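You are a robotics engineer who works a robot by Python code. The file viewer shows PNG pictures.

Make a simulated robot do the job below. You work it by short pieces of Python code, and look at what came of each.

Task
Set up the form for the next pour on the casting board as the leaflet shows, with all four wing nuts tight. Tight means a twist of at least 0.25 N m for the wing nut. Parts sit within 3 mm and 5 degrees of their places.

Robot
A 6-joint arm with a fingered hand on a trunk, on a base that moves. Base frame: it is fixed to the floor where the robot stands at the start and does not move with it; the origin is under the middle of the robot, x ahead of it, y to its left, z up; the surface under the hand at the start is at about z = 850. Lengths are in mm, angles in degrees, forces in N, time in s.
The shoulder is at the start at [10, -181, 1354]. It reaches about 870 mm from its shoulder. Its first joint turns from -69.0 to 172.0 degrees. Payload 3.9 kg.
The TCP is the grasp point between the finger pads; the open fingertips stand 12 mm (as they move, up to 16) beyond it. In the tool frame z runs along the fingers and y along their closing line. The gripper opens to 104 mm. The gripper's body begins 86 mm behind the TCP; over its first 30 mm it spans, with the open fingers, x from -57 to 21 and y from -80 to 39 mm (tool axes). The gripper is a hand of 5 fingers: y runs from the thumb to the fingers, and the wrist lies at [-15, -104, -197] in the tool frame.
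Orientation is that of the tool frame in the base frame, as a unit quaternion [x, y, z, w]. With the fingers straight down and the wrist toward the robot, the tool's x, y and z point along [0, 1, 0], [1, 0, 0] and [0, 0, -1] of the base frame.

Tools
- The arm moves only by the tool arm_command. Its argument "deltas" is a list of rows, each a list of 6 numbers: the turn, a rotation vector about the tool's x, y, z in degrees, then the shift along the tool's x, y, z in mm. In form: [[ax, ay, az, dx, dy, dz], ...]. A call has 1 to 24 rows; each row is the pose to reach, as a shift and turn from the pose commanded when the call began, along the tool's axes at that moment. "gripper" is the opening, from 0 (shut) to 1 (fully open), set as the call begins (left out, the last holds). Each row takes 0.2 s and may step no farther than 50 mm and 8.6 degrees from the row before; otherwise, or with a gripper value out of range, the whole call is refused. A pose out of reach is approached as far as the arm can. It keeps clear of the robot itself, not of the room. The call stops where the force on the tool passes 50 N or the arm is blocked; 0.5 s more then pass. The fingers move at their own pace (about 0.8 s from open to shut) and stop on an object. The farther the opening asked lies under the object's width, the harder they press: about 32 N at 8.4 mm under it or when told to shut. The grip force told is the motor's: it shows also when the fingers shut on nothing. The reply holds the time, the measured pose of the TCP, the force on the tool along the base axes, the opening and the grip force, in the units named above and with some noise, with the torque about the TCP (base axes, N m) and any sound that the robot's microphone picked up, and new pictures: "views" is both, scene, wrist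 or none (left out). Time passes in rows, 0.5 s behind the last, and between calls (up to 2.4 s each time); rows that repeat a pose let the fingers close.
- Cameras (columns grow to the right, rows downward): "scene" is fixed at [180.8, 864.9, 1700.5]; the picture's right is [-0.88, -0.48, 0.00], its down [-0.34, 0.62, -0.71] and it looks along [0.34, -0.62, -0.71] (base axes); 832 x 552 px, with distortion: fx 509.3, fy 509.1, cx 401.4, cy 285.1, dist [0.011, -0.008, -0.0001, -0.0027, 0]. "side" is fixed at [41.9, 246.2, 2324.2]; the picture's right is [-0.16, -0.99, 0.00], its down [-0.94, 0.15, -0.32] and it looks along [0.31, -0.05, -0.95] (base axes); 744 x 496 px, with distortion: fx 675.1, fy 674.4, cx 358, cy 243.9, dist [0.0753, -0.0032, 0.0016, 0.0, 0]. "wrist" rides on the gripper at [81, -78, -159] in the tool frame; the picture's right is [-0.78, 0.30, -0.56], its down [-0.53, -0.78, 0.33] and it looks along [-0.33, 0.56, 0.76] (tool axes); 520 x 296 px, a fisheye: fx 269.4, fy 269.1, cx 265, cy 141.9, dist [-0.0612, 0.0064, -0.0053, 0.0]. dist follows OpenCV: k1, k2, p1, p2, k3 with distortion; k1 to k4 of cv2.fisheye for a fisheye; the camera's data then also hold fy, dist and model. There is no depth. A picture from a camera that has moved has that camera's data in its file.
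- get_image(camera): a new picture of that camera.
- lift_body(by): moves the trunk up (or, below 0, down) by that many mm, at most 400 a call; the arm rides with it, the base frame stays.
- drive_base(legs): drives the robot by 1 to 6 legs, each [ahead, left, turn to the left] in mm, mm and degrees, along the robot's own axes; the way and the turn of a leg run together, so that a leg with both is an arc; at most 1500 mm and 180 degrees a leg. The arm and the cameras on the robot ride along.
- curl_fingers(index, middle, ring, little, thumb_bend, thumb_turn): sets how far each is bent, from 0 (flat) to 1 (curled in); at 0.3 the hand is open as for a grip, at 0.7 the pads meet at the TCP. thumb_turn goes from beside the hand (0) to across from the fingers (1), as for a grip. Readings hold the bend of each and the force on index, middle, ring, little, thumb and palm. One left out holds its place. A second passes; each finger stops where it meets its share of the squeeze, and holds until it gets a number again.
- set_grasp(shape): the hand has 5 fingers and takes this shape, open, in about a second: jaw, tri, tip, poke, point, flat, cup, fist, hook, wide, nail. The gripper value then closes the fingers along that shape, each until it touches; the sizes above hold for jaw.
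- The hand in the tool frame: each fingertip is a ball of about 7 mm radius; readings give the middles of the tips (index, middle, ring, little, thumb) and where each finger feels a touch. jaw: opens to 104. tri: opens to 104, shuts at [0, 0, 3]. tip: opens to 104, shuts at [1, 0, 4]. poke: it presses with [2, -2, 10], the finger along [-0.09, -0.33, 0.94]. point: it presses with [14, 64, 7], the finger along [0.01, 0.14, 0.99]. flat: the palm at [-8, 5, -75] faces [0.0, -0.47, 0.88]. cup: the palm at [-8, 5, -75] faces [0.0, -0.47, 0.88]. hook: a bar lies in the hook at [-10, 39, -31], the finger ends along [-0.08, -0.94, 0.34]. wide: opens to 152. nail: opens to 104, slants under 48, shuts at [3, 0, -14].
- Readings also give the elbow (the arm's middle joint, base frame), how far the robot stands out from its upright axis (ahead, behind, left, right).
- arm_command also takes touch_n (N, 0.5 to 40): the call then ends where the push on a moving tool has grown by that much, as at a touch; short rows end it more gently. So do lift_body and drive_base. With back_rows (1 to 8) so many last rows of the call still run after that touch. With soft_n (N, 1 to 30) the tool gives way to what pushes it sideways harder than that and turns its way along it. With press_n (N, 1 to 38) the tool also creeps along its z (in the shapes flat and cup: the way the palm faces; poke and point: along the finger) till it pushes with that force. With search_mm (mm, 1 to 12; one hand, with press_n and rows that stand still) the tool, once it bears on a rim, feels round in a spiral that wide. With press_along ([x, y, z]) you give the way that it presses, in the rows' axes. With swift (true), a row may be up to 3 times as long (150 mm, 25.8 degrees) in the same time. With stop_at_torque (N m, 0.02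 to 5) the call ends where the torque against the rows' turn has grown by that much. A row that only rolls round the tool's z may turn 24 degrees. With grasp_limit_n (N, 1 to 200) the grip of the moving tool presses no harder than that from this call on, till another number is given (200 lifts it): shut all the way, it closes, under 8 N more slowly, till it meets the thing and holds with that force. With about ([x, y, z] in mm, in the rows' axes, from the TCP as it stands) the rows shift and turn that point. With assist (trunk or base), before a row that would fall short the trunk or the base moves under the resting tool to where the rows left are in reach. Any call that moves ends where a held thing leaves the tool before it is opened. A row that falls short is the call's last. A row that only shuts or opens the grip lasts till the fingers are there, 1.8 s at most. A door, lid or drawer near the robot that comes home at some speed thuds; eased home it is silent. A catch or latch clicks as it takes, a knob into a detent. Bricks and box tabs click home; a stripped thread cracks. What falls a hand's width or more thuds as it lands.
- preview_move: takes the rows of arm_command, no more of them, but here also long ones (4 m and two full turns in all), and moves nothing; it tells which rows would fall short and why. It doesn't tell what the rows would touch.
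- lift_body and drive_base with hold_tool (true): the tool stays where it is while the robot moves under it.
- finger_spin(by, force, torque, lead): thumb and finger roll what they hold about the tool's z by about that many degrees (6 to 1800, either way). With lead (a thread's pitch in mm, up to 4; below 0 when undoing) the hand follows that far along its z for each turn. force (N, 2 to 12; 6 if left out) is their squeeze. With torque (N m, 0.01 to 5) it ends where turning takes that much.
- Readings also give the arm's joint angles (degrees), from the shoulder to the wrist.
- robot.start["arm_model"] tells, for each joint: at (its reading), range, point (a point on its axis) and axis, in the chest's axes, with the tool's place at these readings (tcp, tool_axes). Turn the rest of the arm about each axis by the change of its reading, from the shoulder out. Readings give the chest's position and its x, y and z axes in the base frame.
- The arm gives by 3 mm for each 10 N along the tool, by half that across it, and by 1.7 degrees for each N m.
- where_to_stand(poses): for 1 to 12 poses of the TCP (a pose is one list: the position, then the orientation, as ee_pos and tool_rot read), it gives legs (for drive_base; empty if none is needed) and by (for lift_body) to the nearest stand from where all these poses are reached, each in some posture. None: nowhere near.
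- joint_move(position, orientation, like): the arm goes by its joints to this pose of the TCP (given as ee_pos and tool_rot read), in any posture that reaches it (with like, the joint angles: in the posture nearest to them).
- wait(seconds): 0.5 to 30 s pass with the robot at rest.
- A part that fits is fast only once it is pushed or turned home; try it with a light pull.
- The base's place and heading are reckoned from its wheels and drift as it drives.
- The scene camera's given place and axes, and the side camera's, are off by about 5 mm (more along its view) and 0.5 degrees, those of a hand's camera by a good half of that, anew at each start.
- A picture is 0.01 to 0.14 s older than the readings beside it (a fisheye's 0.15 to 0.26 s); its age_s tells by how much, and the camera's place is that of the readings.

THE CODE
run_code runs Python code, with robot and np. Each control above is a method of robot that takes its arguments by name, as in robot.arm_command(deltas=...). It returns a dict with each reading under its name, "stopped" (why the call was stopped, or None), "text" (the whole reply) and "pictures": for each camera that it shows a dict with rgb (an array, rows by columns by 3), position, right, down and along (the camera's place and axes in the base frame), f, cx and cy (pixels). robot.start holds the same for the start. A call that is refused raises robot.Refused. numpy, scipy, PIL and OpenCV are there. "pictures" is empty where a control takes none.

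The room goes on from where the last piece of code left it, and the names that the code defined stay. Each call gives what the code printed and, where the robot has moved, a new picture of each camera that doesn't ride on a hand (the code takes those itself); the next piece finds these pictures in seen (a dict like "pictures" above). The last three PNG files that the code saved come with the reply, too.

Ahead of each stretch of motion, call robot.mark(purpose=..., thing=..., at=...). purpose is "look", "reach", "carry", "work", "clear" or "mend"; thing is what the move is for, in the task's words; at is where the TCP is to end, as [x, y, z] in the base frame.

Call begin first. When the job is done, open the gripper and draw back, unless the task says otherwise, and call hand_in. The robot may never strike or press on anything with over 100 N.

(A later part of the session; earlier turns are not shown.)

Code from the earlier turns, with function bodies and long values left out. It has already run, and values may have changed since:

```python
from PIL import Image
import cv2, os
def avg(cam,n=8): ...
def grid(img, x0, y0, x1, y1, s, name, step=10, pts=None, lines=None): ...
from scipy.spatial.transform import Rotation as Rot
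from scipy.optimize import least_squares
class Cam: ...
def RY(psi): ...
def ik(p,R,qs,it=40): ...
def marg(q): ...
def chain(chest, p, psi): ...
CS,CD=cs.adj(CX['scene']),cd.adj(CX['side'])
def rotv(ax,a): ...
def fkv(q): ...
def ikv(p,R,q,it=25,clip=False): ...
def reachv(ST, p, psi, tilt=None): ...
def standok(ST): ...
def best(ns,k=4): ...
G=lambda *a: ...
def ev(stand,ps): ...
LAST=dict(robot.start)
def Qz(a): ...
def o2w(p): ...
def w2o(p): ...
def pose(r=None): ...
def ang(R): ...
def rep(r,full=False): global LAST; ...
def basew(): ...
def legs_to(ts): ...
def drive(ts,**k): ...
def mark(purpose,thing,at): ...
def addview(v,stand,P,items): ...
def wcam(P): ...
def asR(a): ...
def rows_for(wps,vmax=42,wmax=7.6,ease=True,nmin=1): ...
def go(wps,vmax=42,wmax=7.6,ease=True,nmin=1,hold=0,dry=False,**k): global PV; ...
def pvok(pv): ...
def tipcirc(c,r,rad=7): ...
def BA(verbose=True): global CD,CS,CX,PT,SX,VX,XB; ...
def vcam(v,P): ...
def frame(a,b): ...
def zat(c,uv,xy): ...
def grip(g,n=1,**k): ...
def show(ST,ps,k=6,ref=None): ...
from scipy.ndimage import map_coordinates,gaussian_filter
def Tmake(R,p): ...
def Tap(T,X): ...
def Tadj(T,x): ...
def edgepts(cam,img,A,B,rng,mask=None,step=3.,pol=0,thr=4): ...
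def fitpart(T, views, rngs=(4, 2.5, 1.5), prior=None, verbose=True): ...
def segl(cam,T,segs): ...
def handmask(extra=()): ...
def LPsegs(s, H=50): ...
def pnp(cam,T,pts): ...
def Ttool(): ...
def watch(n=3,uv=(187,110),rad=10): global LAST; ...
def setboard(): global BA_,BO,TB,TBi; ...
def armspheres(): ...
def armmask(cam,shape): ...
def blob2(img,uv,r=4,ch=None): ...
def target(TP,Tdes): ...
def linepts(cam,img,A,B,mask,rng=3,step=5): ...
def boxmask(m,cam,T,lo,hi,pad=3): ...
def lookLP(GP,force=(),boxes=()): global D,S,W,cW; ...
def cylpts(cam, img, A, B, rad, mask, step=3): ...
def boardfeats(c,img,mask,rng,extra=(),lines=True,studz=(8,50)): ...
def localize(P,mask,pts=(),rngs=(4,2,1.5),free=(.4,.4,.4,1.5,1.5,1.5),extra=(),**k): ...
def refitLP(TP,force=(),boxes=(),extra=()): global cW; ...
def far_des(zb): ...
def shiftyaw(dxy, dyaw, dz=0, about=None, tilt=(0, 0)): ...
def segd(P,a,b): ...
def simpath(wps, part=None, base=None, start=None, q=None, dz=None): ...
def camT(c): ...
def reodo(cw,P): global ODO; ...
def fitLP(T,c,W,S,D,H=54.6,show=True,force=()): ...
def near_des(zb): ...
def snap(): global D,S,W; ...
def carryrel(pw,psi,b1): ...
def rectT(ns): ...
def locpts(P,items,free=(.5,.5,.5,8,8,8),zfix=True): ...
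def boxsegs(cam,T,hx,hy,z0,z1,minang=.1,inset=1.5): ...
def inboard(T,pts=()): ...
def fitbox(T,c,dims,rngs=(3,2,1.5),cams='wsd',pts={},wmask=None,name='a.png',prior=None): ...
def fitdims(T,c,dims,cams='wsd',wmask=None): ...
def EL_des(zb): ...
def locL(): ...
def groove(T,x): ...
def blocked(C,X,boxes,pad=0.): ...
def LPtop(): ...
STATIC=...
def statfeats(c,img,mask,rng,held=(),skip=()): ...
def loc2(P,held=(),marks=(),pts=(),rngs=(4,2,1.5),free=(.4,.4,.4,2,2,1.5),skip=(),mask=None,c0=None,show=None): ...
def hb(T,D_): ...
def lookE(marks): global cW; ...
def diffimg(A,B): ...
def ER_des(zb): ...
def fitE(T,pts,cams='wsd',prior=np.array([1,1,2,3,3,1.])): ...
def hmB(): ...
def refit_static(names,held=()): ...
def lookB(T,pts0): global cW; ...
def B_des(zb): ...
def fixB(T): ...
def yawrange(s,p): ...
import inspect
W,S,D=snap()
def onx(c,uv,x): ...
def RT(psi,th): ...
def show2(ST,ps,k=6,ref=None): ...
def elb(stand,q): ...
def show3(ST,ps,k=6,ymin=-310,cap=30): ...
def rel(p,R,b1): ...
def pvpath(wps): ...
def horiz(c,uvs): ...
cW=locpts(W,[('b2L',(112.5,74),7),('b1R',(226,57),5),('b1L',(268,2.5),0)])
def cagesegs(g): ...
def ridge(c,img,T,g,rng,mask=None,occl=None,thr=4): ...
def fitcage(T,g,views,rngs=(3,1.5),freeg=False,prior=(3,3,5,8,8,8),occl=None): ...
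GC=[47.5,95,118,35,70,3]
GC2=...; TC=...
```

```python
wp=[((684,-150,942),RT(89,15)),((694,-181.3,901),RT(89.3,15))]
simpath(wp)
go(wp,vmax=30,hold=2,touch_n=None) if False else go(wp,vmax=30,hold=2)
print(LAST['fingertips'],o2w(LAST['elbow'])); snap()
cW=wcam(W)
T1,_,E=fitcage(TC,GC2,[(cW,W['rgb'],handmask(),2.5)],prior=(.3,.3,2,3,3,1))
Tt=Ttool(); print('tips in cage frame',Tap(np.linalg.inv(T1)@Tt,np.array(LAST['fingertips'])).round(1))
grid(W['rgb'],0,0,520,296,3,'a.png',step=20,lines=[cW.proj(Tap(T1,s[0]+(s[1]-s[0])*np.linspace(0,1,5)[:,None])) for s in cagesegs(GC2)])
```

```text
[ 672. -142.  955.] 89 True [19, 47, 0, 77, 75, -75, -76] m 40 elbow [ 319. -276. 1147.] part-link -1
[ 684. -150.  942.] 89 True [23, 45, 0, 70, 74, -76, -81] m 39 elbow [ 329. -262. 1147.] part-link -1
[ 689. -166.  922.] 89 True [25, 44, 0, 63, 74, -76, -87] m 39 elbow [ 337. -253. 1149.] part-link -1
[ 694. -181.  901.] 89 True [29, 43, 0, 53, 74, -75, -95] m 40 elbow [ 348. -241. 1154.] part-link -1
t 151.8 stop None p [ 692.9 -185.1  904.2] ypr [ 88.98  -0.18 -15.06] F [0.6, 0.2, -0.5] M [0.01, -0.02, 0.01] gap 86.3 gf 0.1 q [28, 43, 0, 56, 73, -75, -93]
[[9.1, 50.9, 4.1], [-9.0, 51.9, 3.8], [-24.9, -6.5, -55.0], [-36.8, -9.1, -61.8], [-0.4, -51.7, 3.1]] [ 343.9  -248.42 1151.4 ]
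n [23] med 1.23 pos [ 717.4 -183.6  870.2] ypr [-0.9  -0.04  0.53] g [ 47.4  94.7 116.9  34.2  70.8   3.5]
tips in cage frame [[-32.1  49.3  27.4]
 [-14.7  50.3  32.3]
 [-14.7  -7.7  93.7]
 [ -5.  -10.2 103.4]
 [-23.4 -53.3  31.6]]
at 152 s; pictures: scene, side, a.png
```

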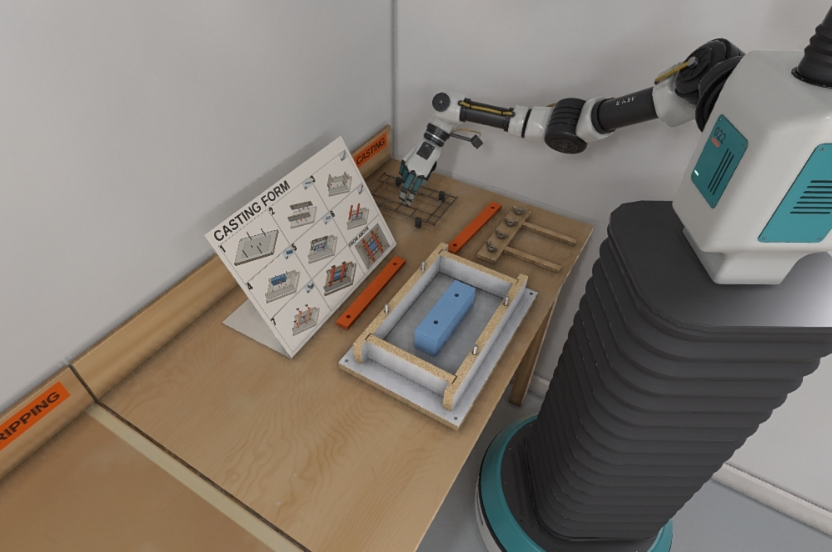

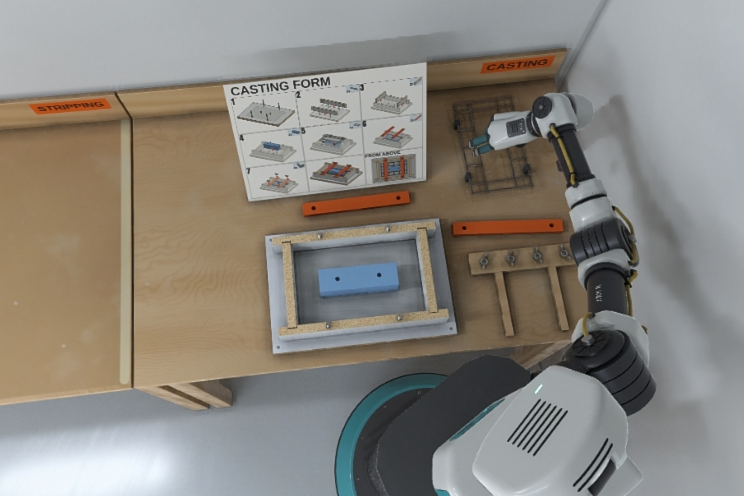

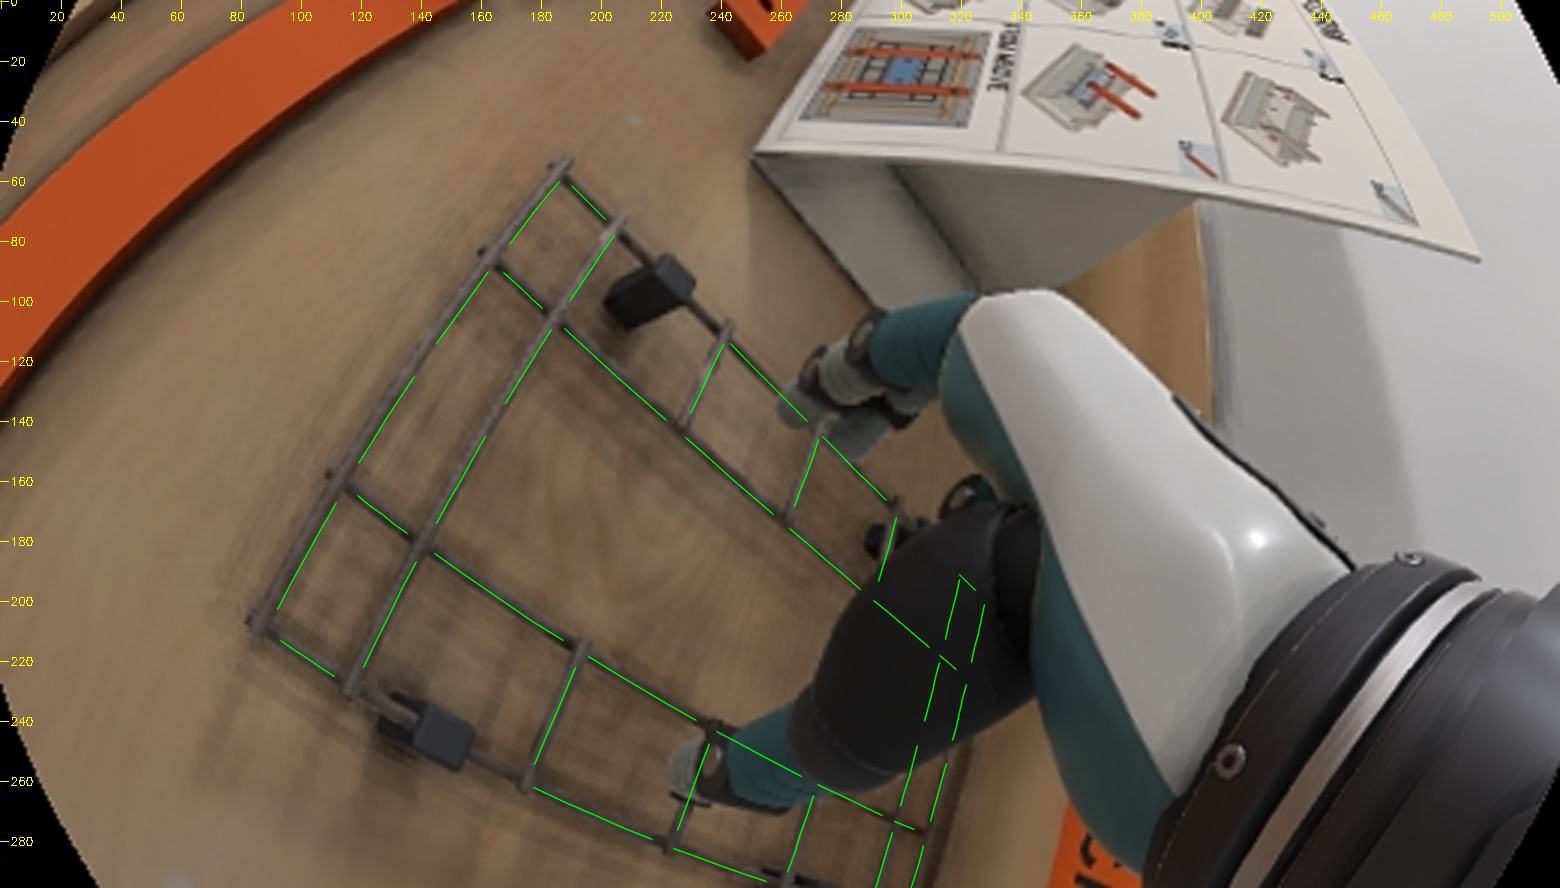

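```python
p,R=pose()
go([((p[0]+.8,p[1]+1.8,872.5),R)],vmax=8,touch_n=4)
if LAST['stopped'] is None:
    grip(0,3,grasp_limit_n=16)
    W=avg('wrist',8); cW=wcam(W)
    grid(W['rgb'],0,0,520,296,3,'a.png',step=20,lines=[cW.proj(Tap(T1,s[0]+(s[1]-s[0])*np.linspace(0,1,5)[:,None])) for s in cagesegs(GC2)])
    print(LAST['text'])
```

```text
t 153.7 stop None p [ 695.4 -182.6  871.6] ypr [ 88.97  -0.07 -14.95] F [-0.3, -0.4, 0.1] M [0.0, -0.03, 0.04] gap 86.3 gf 0.2 q [32, 40, 0, 45, 71, -73, -100]
t 156.3 stop None p [ 694.2 -181.3  871.6] ypr [ 88.97  -0.07 -14.95] F [-0.2, -0.4, 0.1] M [-0.02, 0.04, -0.01] gap 53.5 gf 16.1 q [32, 40, 0, 46, 71, -73, -100]
[[7.3, 35.1, 3.6], [-8.8, 33.9, 2.9], [-25.0, -6.2, -64.9], [-36.9, -5.8, -69.9], [1.2, -31.6, 2.1]] [11.7, 5.8, 0.1, 0.0, 17.5, 0.1]
t: 156.3
ee_pos: [702.2, -172.0, 871.6]
tool_rot: [0.006, 0.991, 0.001, 0.13]
wrist_force: [-0.2, -0.4, 0.1]
mean force: [-0.05, -0.21, -0.18]
moment: [-0.02, 0.04, -0.01]
finger_gap: 53.5
grasp_force: 16.1
shape: tri
bend: [0.49, 0.5, 1.0, 1.0, 0.5, 1.0]
finger forces: [11.7, 5.8, 0.1, 0.0, 17.5, 0.1]
fingertips: [[7.3, 35.1, 3.6], [-8.8, 33.9, 2.9], [-25.0, -6.2, -64.9], [-36.9, -5.8, -69.9], [1.2, -31.6, 2.1]]
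touch: [[9.7, 37.5, -10.7], [-10.2, 36.5, -6.0], -, -, [1.8, -33.9, -17.3]]
joint angles: [32.0, 39.7, 0.0, 46.0, 71.1, -72.9, -99.6]
elbow: [361.6, -220.3, 1155.7]
joints allow a turn about the tool's z of: [210.0, -10.0]
trunk travel left (down, up): [-458.0, -1.0]
robot x, y, heading: [26.9, 45.6, 28.7]
stands out: [537.0, 317.0, 284.0, 645.0]
chest position: [2.3, 24.8, 1354.4]
chest axes: [[0.8782, 0.4782, -0.0011], [-0.4782, 0.8782, 0.0041], [0.0029, -0.0031, 1.0]]
at 156 s; pictures: scene, side, a.png
```

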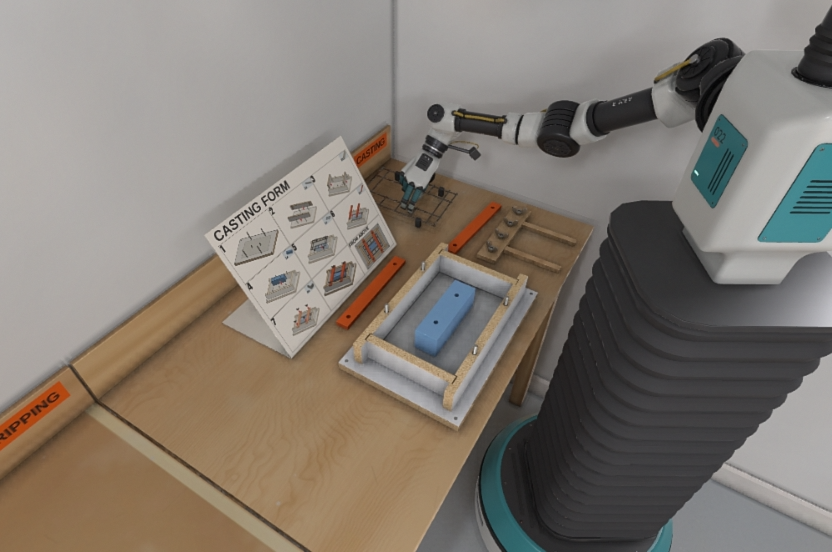

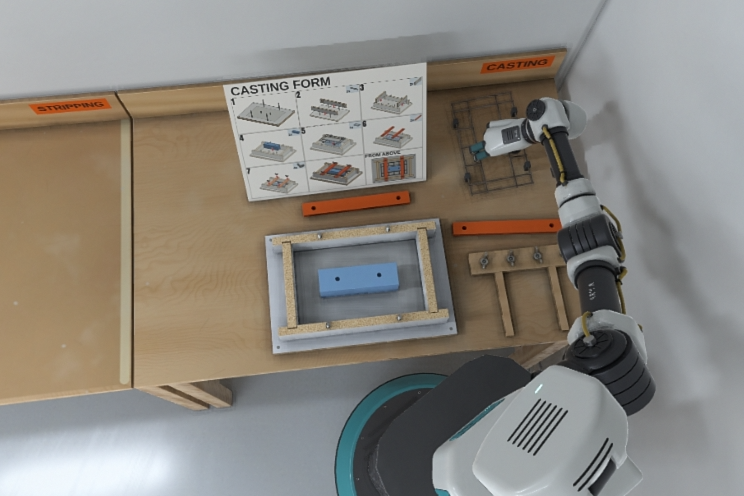

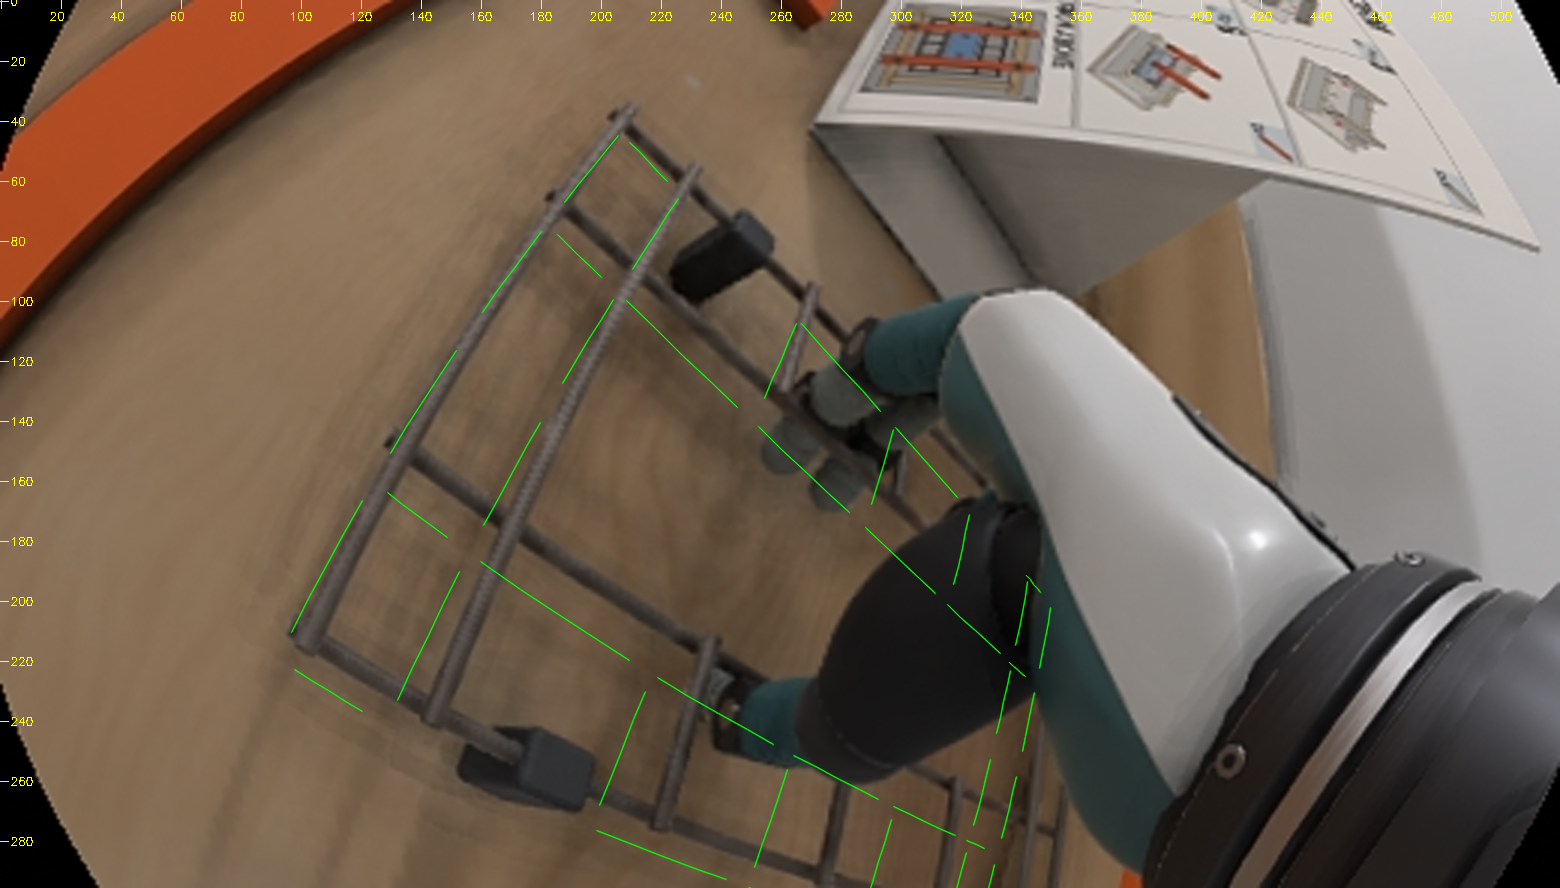

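```python
snap(); cW=wcam(W)
GC=np.array([47.4,94.7,117,34.6,70.6,3.8])
x1,x2,x3,yi,yo,dz=GC
obs=[((-x3,yo,dz),(208,37.5)),((-x3,yi,dz),(187,66)),((-x3,-yi,dz),(135.5,148)),((-x3,-yo,dz),(102.5,213)),((-x2,yo,dz),(229.5,58)),((-x2,yi,dz),(212,91)),((-x2,-yi,dz),(171,174)),((-x2,-yo,dz),(145,236)),((-x1,yo,dz),(270.5,98)),((-x1,yi,dz),(261,128)),((-x1,-yi,dz),(236,215)),((-x1,-yo,dz),(221,273)),((0,-yo,dz),(275,291))]
def fitpts(c,T0,obs):
    mk=lambda x:T0@Tmake(Rot.from_rotvec(np.radians(x[:3])).as_matrix(),x[3:])
    s=least_squares(lambda x:np.concatenate([c.proj(Tap(mk(x),np.array(a,float)))-np.array(b) for a,b in obs]),np.zeros(6),loss='soft_l1'); print('res',np.abs(s.fun).mean().round(2)); return mk(s.x)
T2=fitpts(cW,T1,obs); print(T2[:3,3],Rot.from_matrix(T2[:3,:3]).as_euler('ZYX',degrees=True))
T3,_,E=fitcage(T2,GC,[(cW,W['rgb'],handmask(),.8),(CS,S['rgb'],armmask(CS,S['rgb'].shape),.6),(CD,D['rgb'],armmask(CD,D['rgb'].shape),.6)],prior=(1,1,1,2,2,2))
Tt=Ttool(); Tci=np.linalg.inv(T3)@Tt
print('tips in cage',Tap(Tci,np.array(LAST['fingertips'])).round(1)); print('knuckle',Tap(Tci,np.array([(-26,4,-30),(-26,30,-35),(-26,0,-37),(-26,26,-34)])).round(1))
print('spacer feet z',[Tap(T3,np.array([a,b,-23.5]))[2].round(1) for a in(-71,71) for b in (-70.6,70.6)])
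grid(S['rgb'],375,150,465,235,12,'a.png',pts=CS.proj(Tap(Tt,np.vstack([LAST['fingertips'],[(-26,4,-30),(-26,30,-35)]]))))
grid(W['rgb'],200,90,380,296,6,'b.png')
```

```text
res 0.78
[ 717.58 -177.42  883.53] [ 0.24 -3.73 -6.13]
n [15, 22, 23] med 0.96 pos [ 716.9 -177.1  882. ] ypr [ 0.18 -2.39 -6.1 ] g [ 47.4  94.7 117.   34.6  70.6   3.8]
tips in cage [[-28.7  32.4 -11.1]
 [-13.2  30.4  -7.1]
 [-12.9 -17.   57.8]
 [ -2.4 -17.7  65.2]
 [-24.5 -34.3 -15.6]]
knuckle [[-4.2 -3.4 25.2]
 [-4.7 21.9 32.9]
 [-5.8 -8.1 31.6]
 [-4.6 18.1 31.5]]
spacer feet z [np.float64(863.2), np.float64(848.2), np.float64(869.2), np.float64(854.2)]
at 156 s; pictures: a.png, b.png
```

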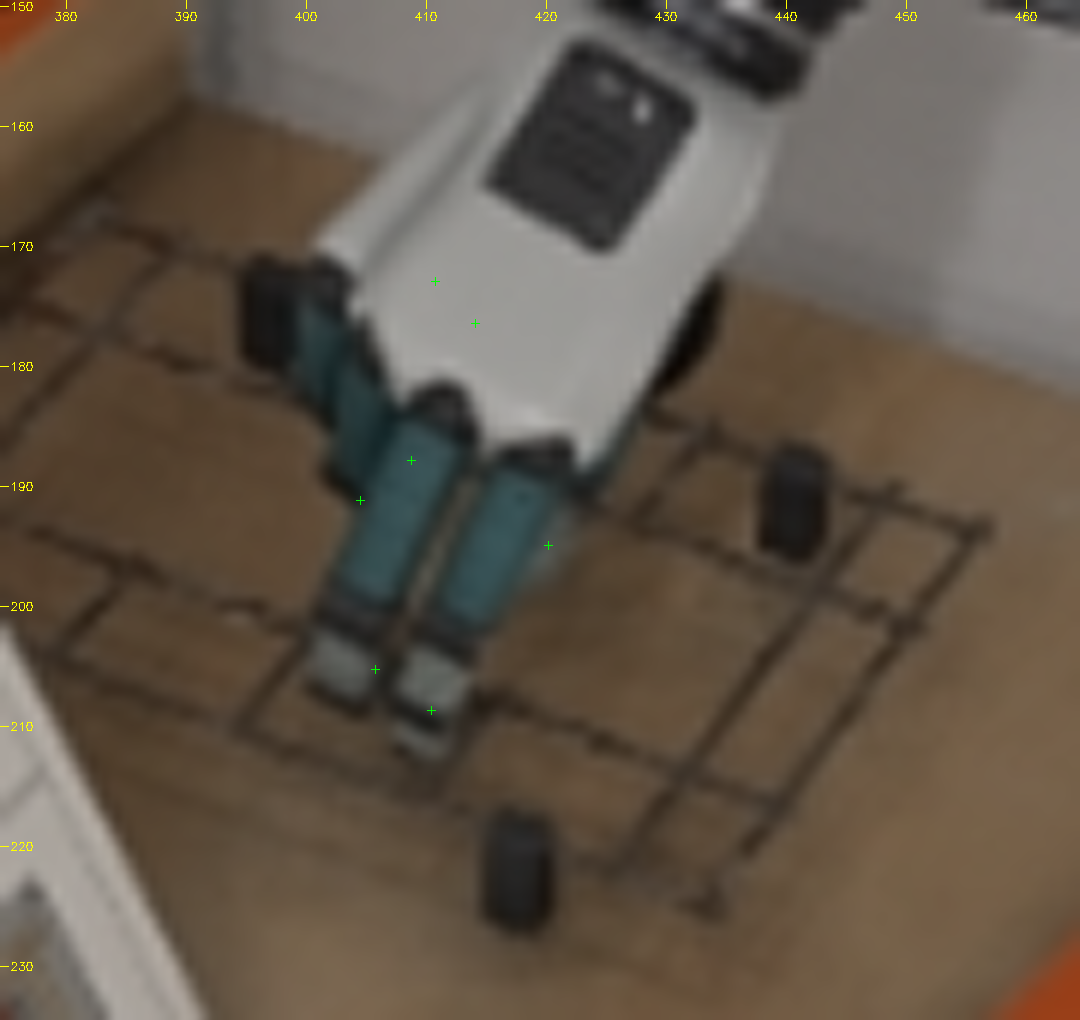

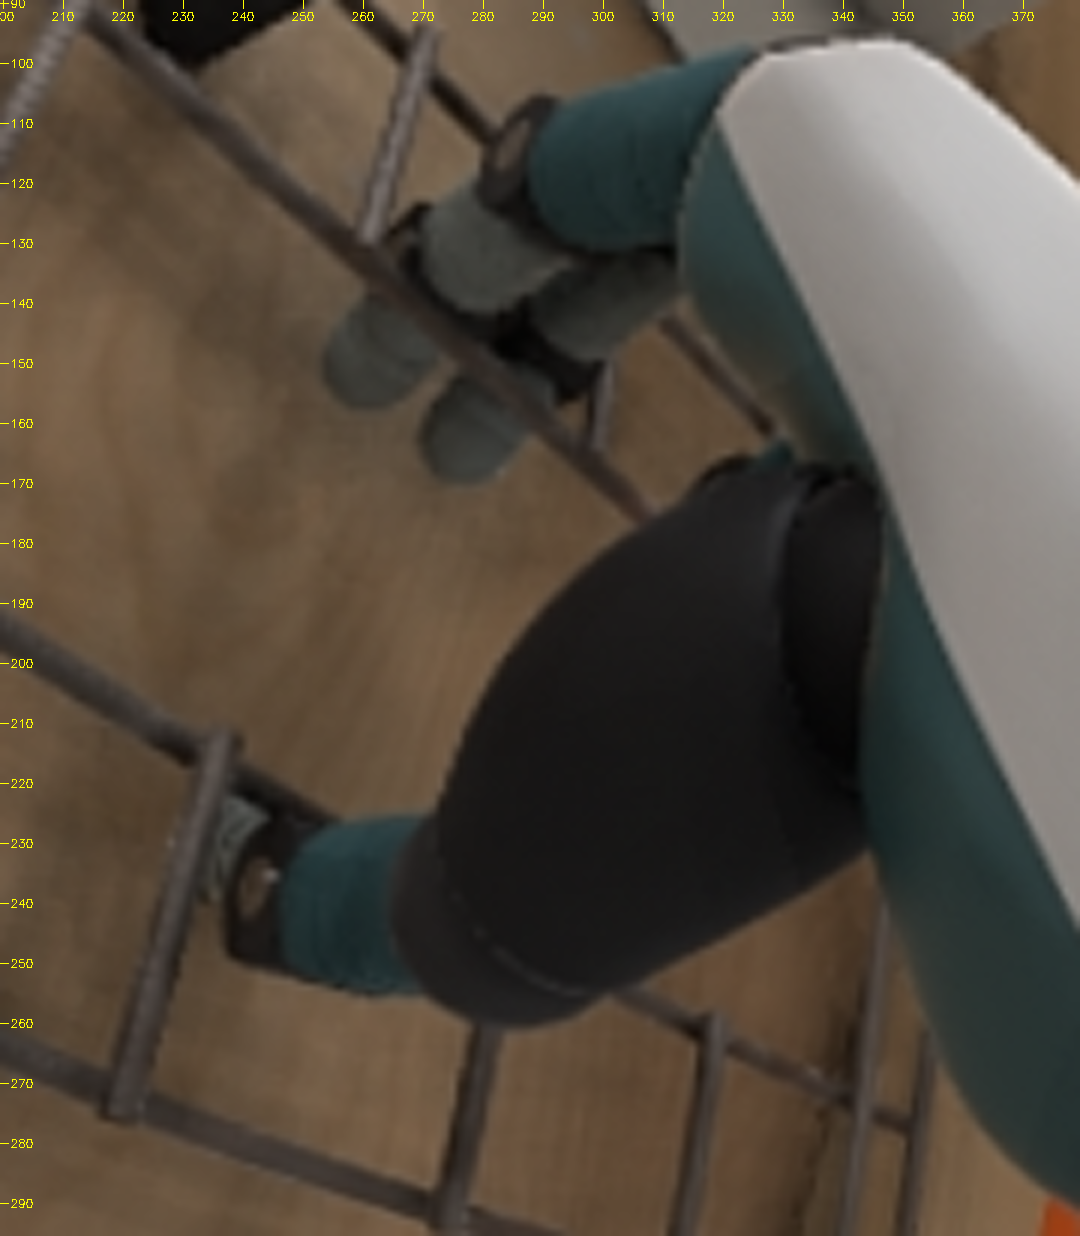

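```python
p,R=pose()
lift=[((p[0],p[1]+3,905),R),((p[0]-3,-160,950),R),((688,-122,986),R)]
q=simpath(lift)
st2=(-110,300,30)
b0=basew(); Q=Qz(st2[2]-b0[2]); p2=Q@(np.array(lift[-1][0])-[b0[0],b0[1],0])+[st2[0],st2[1],0]; print(p2,b0)
simpath([((490,180,988),RT(45,15)),((434,208,985),RT(-3,15)),((434,208,893),RT(-3,15))],base=np.array(st2,float),start=(p2,Q@R),q=q,dz=0)
print(standok(np.array([[-110,62,28,0],[-110,300,30,0]],float)))
```

```text
[ 694. -180.  888.] 89 True [30, 42, 0, 50, 73, -74, -97] m 41 elbow [ 352. -233. 1154.] part-link -1
[ 694. -178.  905.] 89 True [29, 43, 0, 55, 74, -75, -93] m 40 elbow [ 347. -242. 1154.] part-link -1
[ 693. -169.  928.] 89 True [26, 44, 0, 62, 74, -76, -88] m 39 elbow [ 340. -253. 1153.] part-link -1
[ 691. -160.  950.] 89 True [25, 46, 0, 67, 75, -77, -83] m 38 elbow [ 337. -261. 1155.] part-link -1
[ 690. -141.  968.] 89 True [25, 45, 0, 73, 74, -78, -78] m 37 elbow [ 335. -260. 1153.] part-link -1
[ 688. -122.  986.] 89 True [25, 45, 0, 77, 72, -80, -74] m 35 elbow [ 336. -256. 1151.] part-link -1
[562.15 156.91 986.  ] [20.24 40.34 28.35]
[526. 168. 987.] 68 True [8, 48, 0, 100, 57, -66, -36] m 44 elbow [ 163.  -30. 1134.] part-link -1
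[490. 180. 988.] 46 True [1, 40, 0, 112, 30, -70, -5] m 32 elbow [ 126.  -14. 1097.] part-link -1
[462. 194. 986.] 22 True [4, 22, 0, 114, 2, -84, 10] m 30 elbow [  98.   69. 1048.] part-link -1
[434. 208. 985.] -3 True [9, 7, 0, 110, -23, -93, 22] m 22 elbow [  79.  154. 1030.] part-link -1
[434. 208. 939.] -3 True [5, 7, 0, 105, -24, -85, 25] m 30 elbow [  61.  148. 1026.] part-link -1
[434. 208. 893.] -3 True [3, 6, 0, 98, -25, -77, 29] m 29 elbow [  49.  146. 1023.] part-link -1
[ True  True]
at 156 s; pictures: none, as the robot has not moved
```

```python
mark('carry','wire cage',(434,208,893))
TCT=np.linalg.inv(Ttool())@T3
go(lift,vmax=22,hold=2)
print(LAST['fingertips'],LAST['touch'],LAST['finger forces'],LAST['mean force'])
snap(); cW=wcam(W)
T4,_,E=fitcage(Ttool()@TCT,GC,[(cW,W['rgb'],handmask(),2)],prior=(3,3,3,3,3,3))
grid(W['rgb'],0,0,520,296,3,'a.png',step=20,lines=[cW.proj(Tap(Ttool()@TCT,s[0]+(s[1]-s[0])*np.linspace(0,1,5)[:,None])) for s in cagesegs(GC)])
```

```text
t 159.2 stop None p [ 689.  -123.5  985.4] ypr [ 88.97  -0.07 -14.95] F [1.2, 0.1, -2.2] M [0.0, 0.04, 0.01] gap 53.4 gf 15.7 q [25, 44, 0, 78, 71, -80, -73]
[[7.3, 35.1, 3.6], [-8.8, 33.9, 2.9], [-24.8, -3.5, -66.1], [-36.3, -4.9, -69.9], [-0.9, -32.3, 1.6]] [[9.6, 37.2, -12.3], [-10.4, 37.1, -6.0], None, None, [0.1, -34.3, -17.3]] [11.8, 5.9, 0.0, 0.1, 17.5, 0.0] [-0.31, -0.13, -1.83]
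n [18] med 0.61 pos [ 709.8 -120.   997. ] ypr [ 0.07 -3.3  -6.67] g [ 47.4  94.7 117.   34.6  70.6   3.8]
at 159 s; pictures: scene, side, a.png
```

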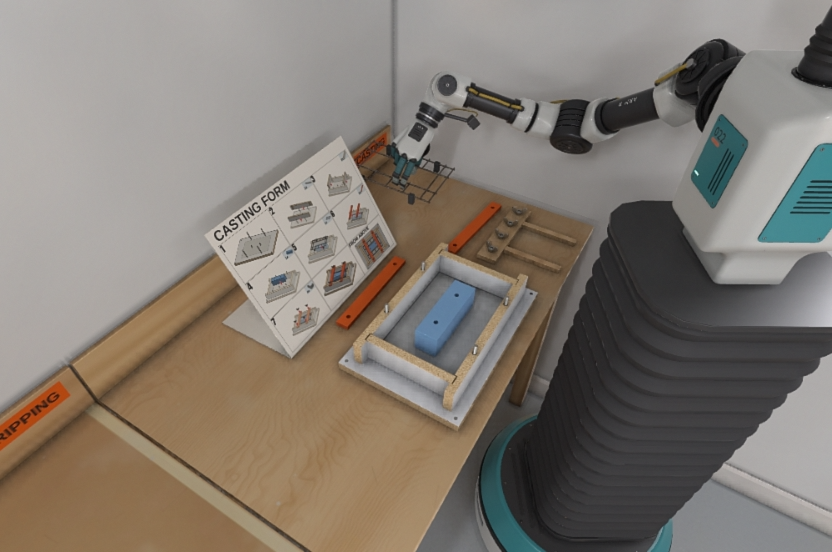

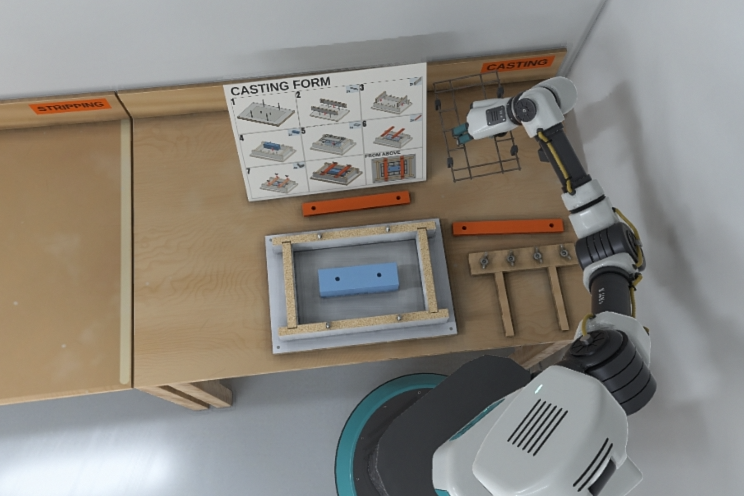

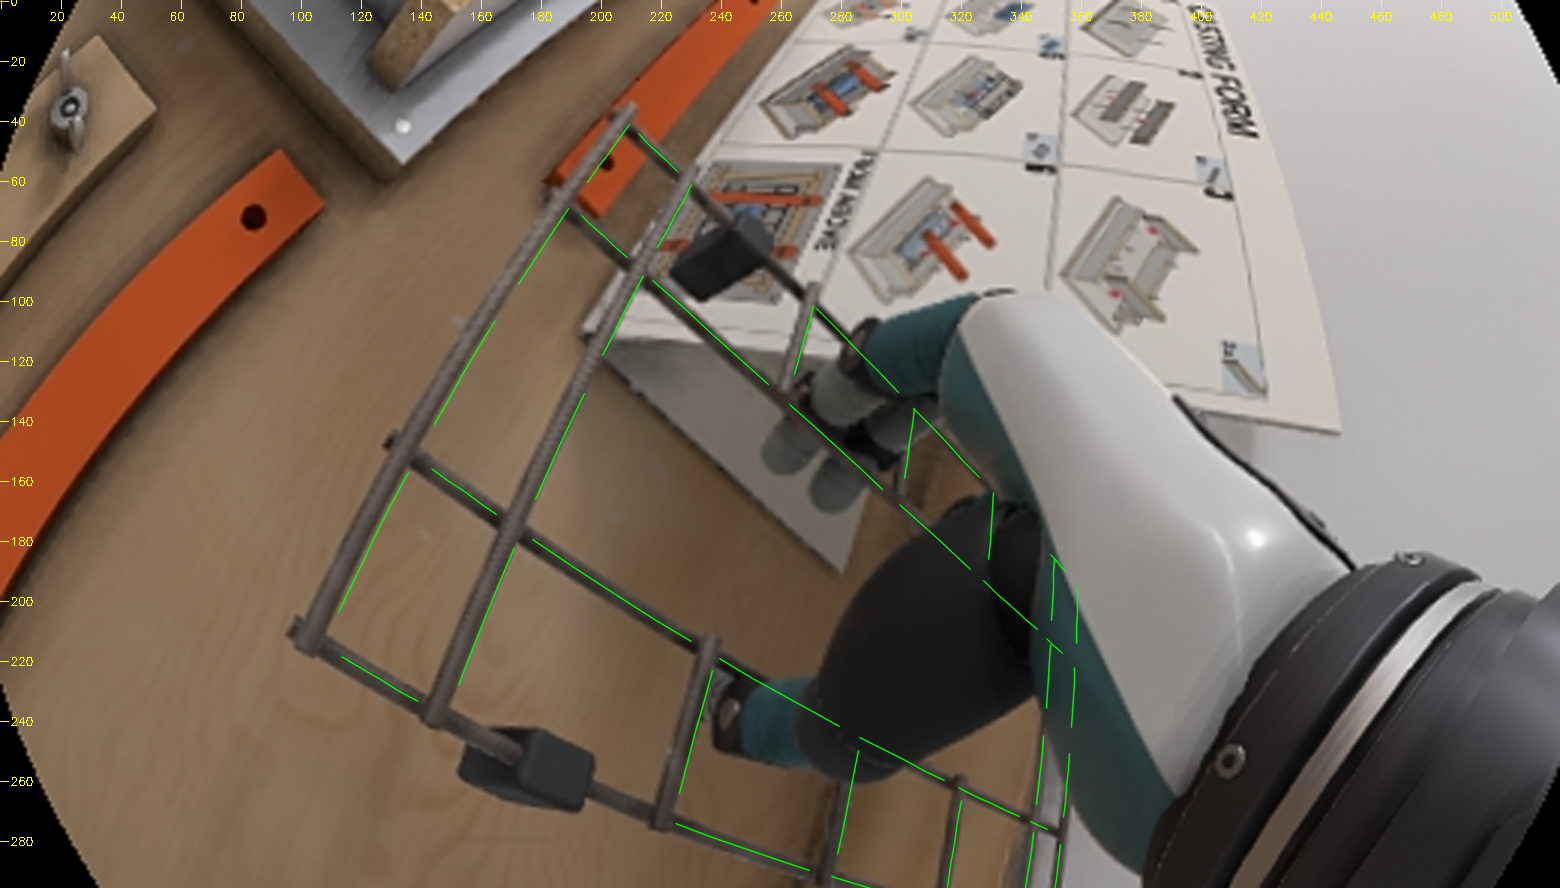

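```python
drive([(-105,46,28.3),(-110,300,30)])
go([((495,185,988),RT(48,15)),((436,208,982),RT(-3.9,15))],hold=2,wmax=7)
print(LAST['fingertips'],LAST['touch'],LAST['finger forces'])
snap()
Image.fromarray(W['rgb']).resize((1560,888),Image.BICUBIC).save('w.png')
```

```text
t 162.5 stop None p [564.3 159.6 983.5] ypr [ 90.79   0.17 -15.06] F [0.4, 0.2, -2.2] M [0.01, 0.02, 0.02] gap 53.4 gf 15.9 q [25, 44, 0, 78, 70, -80, -73]
legs [[-107.6, 64.4, -0.1], [119.4, 224.3, 1.7]] base [-109.49  301.92   30.05]
t 166.1 stop None p [433.9 207.1 984.6] ypr [ -3.9  -14.84   0.96] F [0.0, 0.4, -1.4] M [0.05, 0.01, 0.02] gap 53.1 gf 16.2 q [9, 6, 0, 110, -25, -92, 22]
[[7.3, 35.1, 3.6], [-8.8, 33.9, 2.9], [-24.8, -3.5, -66.1], [-36.3, -4.9, -69.9], [-0.9, -32.3, 1.6]] [[9.7, 37.7, -11.0], [-10.4, 36.9, -6.1], None, None, [1.2, -34.5, -16.6]] [11.8, 5.6, 0.1, 0.1, 17.2, 0.0]
at 166 s; pictures: scene, side, w.png
```

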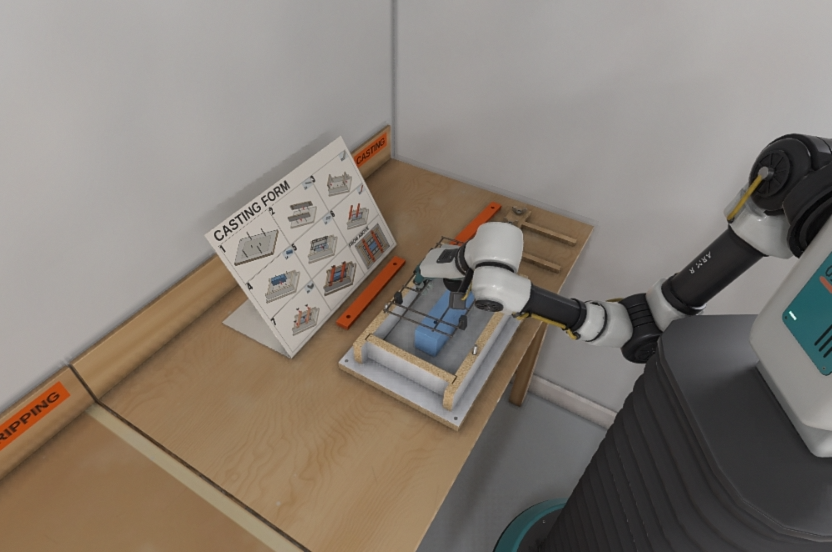

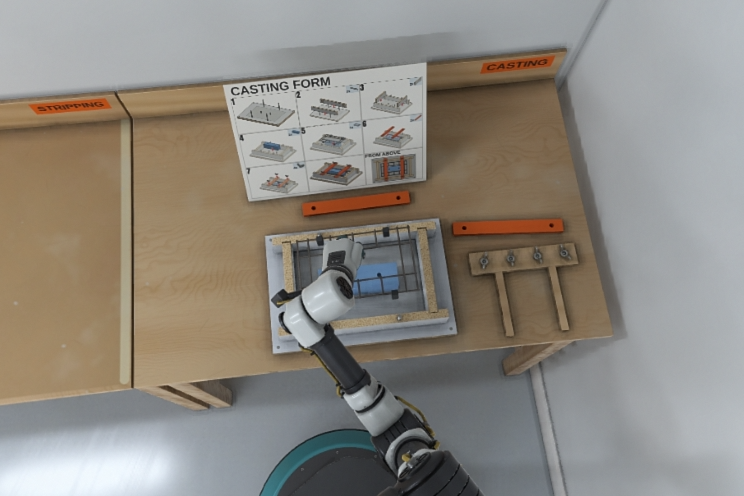

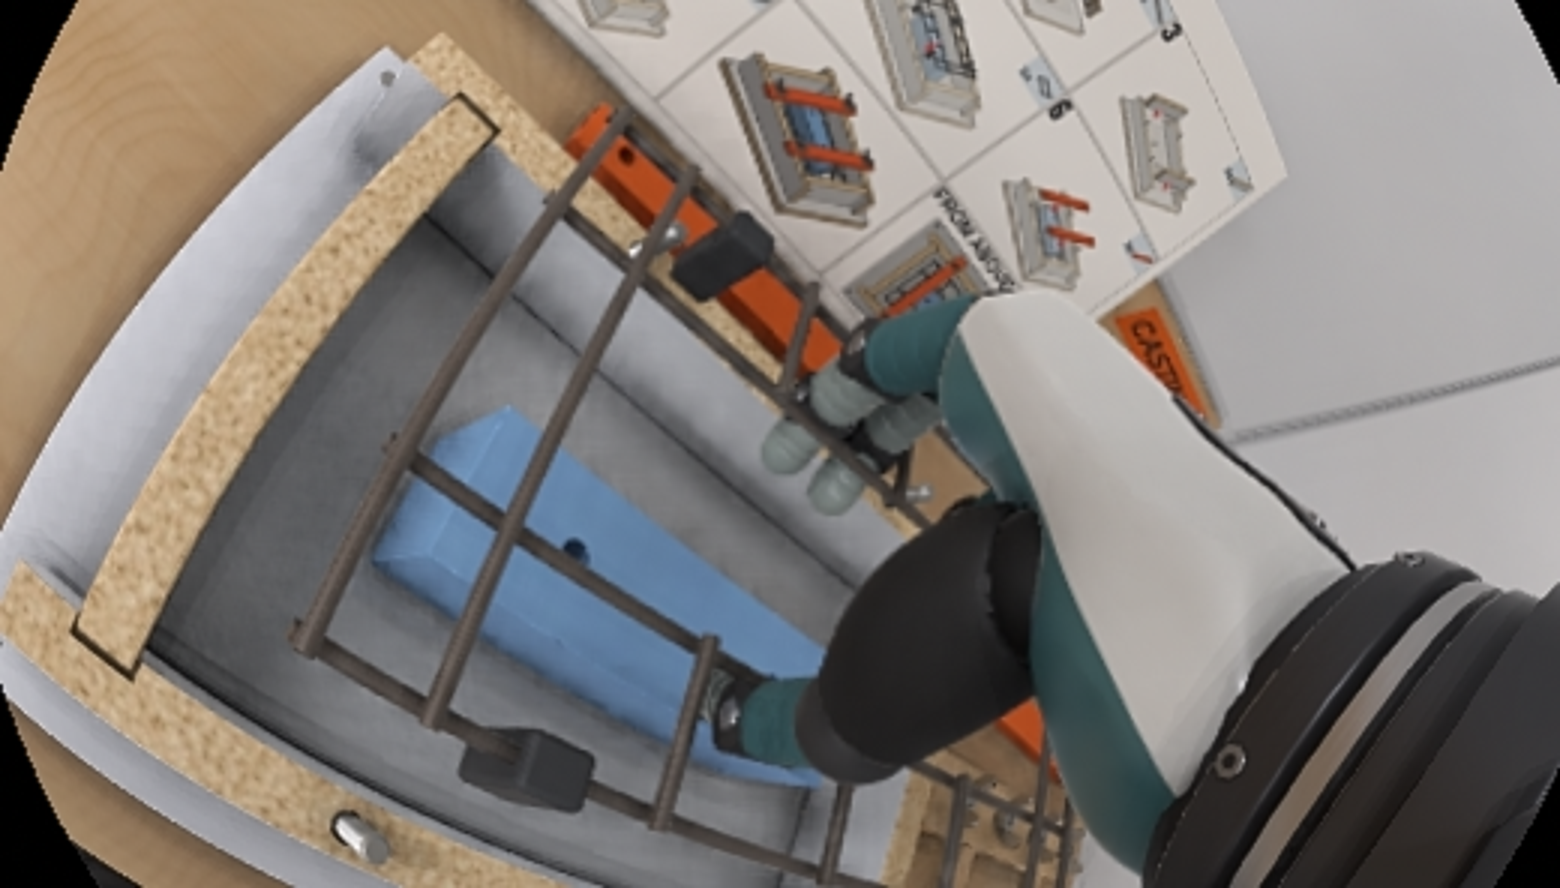

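```python
c0=wcam(W)
T4=fitpts(c0,Ttool()@TCT,obs)
T4,_,E=fitcage(T4,GC,[(c0,W['rgb'],handmask(),1.2)],prior=(2,2,2,3,3,3))
TCC=np.linalg.inv(camT(c0))@T4   # cage in camera
def cagemask(c,T,w=2.2):
    m=handmask()
    x1,x2,x3,yi,yo,dz=GC
    L=[((-x3-3,y,0),(x3+3,y,0)) for y in (-yo,-yi,yi,yo)]+[((x,-yo-3,dz),(x,yo+3,dz)) for x in (-x3,-x2,x2,x3)]+[((x,s*yi,dz),(x,s*(yo+3),dz)) for x in (-x1,0,x1) for s in(-1,1)]
    for a,b in L:
        for X in Tap(T,np.linspace(a,b,120)):
            u=c.proj(X); cv2.circle(m,(int(round(u[0])),int(round(u[1]))),int(c.f*w/np.linalg.norm(X-c.C)+3),1,-1)
    for sx in(-71,71):
        for sy in (-yo,yo):
            for z in np.linspace(-20,3,6):
                X=Tap(T,np.array([sx,sy,z])); u=c.proj(X); cv2.circle(m,(int(u[0]),int(u[1])),int(c.f*11/np.linalg.norm(X-c.C)+3),1,-1)
    return m
MC=cagemask(c0,T4)
cW=loc2(W,mask=MC,rngs=(9,5,2.5,1.5),free=(.7,.7,.7,6,6,2),show='a.png')
reodo(cW,W)
def status(cW):
    Tc=TBi@camT(cW)@TCC; print('cage in board',Tc[:3,3].round(1),Rot.from_matrix(Tc[:3,:3]).as_euler('ZYX',degrees=True).round(2))
    print('feet',[Tap(Tc,np.array([a,b,-23.5])).round(1).tolist() for a in(-71,71) for b in (-70.6,70.6)])
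    print('tips',Tap(TBi@Ttool(),np.array(LAST['fingertips'])[[0,1,4]]).round(1).tolist(),'tcp',Tap(TBi,pose()[0]).round(1)); return Tc
Tc=status(cW)
print('block',(TBi@STATIC['block'][0]).round(3))
```

```text
res 0.78
n [18] med 0.77 pos [437.3 184.1 995.5] ypr [-92.42  -3.63  -6.4 ] g [ 47.4  94.7 117.   34.6  70.6   3.8]
loc n 322 adj [ 0.04 -0.21  0.18 -4.42 -2.83 -2.2 ] med 0.4 pts []
ODO [-5.59 -2.59 -0.29] dz -0.71
cage in board [  4.9   4.  129.2] [-89.33  -3.91  -6.4 ]
feet [[-68.7, 72.9, 108.9], [71.6, 73.4, 93.2], [-67.0, -68.8, 118.6], [73.3, -68.2, 102.9]]
tips [[35.4, 32.4, 113.5], [34.1, 17.1, 118.3], [-32.0, 25.8, 117.5]] tcp [  0.3  26.7 118.9]
block [[-0.01  1.   -0.   -0.72]
 [-1.   -0.01  0.    1.3 ]
 [ 0.    0.    1.   56.1 ]
 [ 0.    0.    0.    1.  ]]
at 166 s; pictures: a.png
```

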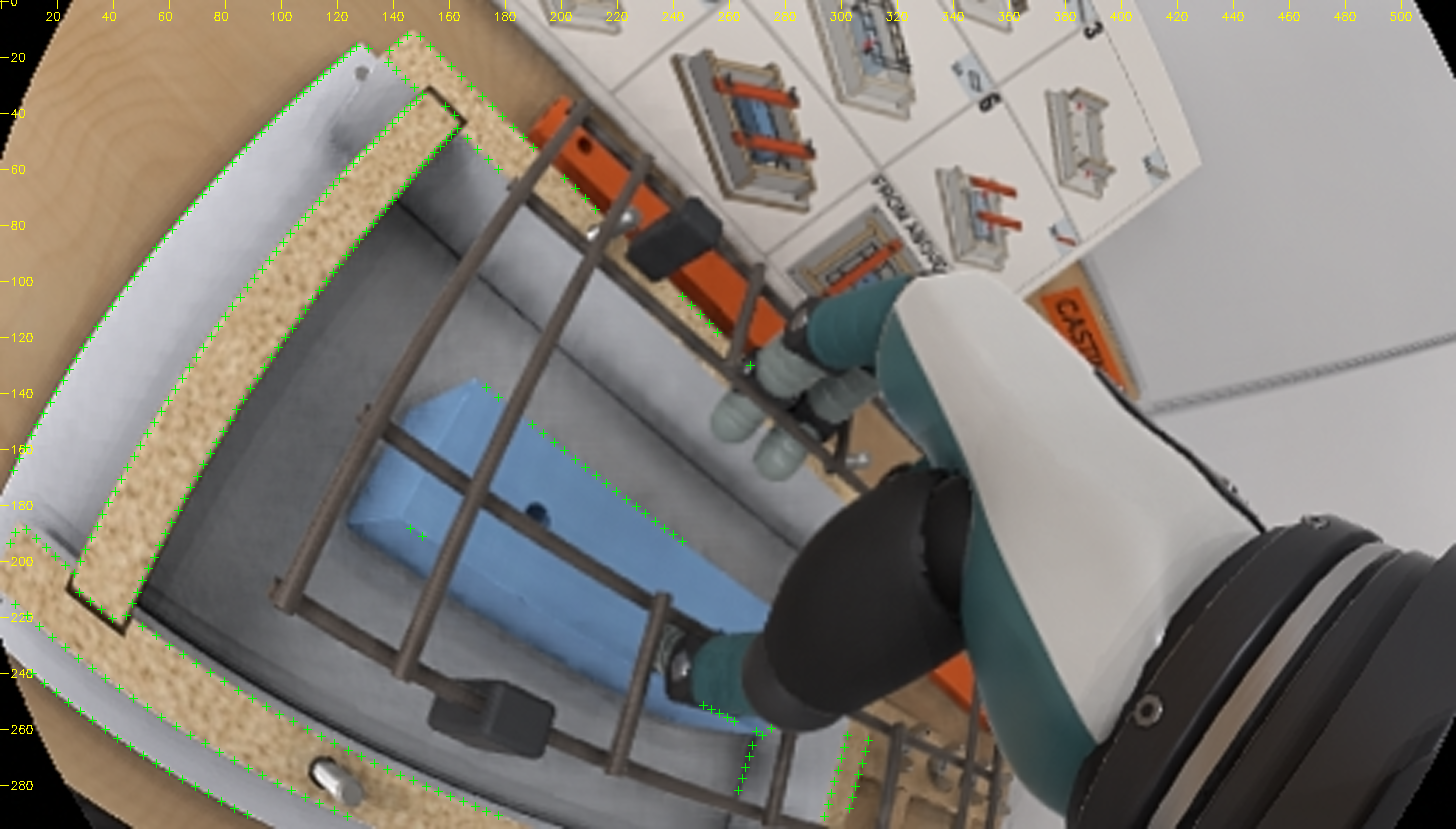

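```python
go([shiftyaw((-1.7,-2.2),-.6,-25,about=(3,3,0)),shiftyaw((-1.7,-2.2),-.6,-46,about=(3,3,0))],vmax=12,hold=3,touch_n=5)
snap(); c0=wcam(W)
MC=cagemask(c0,camT(c0)@TCC)
cW=loc2(W,mask=MC,rngs=(6,3,1.5),free=(.5,.5,.5,3,3,2))
reodo(cW,W); Tc=status(cW)
grid(W['rgb'],150,90,380,296,5,'a.png',lines=tipcirc(Cam(W).adj(CX['wrist']),LAST))
def blockfit(cW):
    T=fitbox(STATIC['block'][0],cW,dims=(85,25,-54,0),cams='w',wmask=MC); return T
```

```text
t 168.9 stop None p [432.5 208.3 936.9] ypr [ -4.33 -14.6    0.92] F [0.8, 0.3, -1.5] M [0.03, 0.02, 0.01] gap 53.1 gf 15.8 q [5, 6, 0, 104, -25, -85, 27]
loc n 306 adj [ 0.25  0.02  0.12 -0.82  0.18 -0.7 ] med 0.62 pts []
ODO [-7.12 -2.08 -0.4 ] dz -0.23
cage in board [ 3.3  1.2 82.8] [-89.86  -3.64  -6.64]
feet [[-69.7, 70.9, 63.2], [70.5, 70.2, 46.9], [-69.4, -70.8, 72.2], [70.9, -71.5, 55.9]]
tips [[32.3, 31.4, 65.1], [30.1, 13.4, 69.8], [-34.9, 22.6, 69.7]] tcp [-2.6 23.2 71.2]
at 169 s; pictures: scene, side, a.png
```

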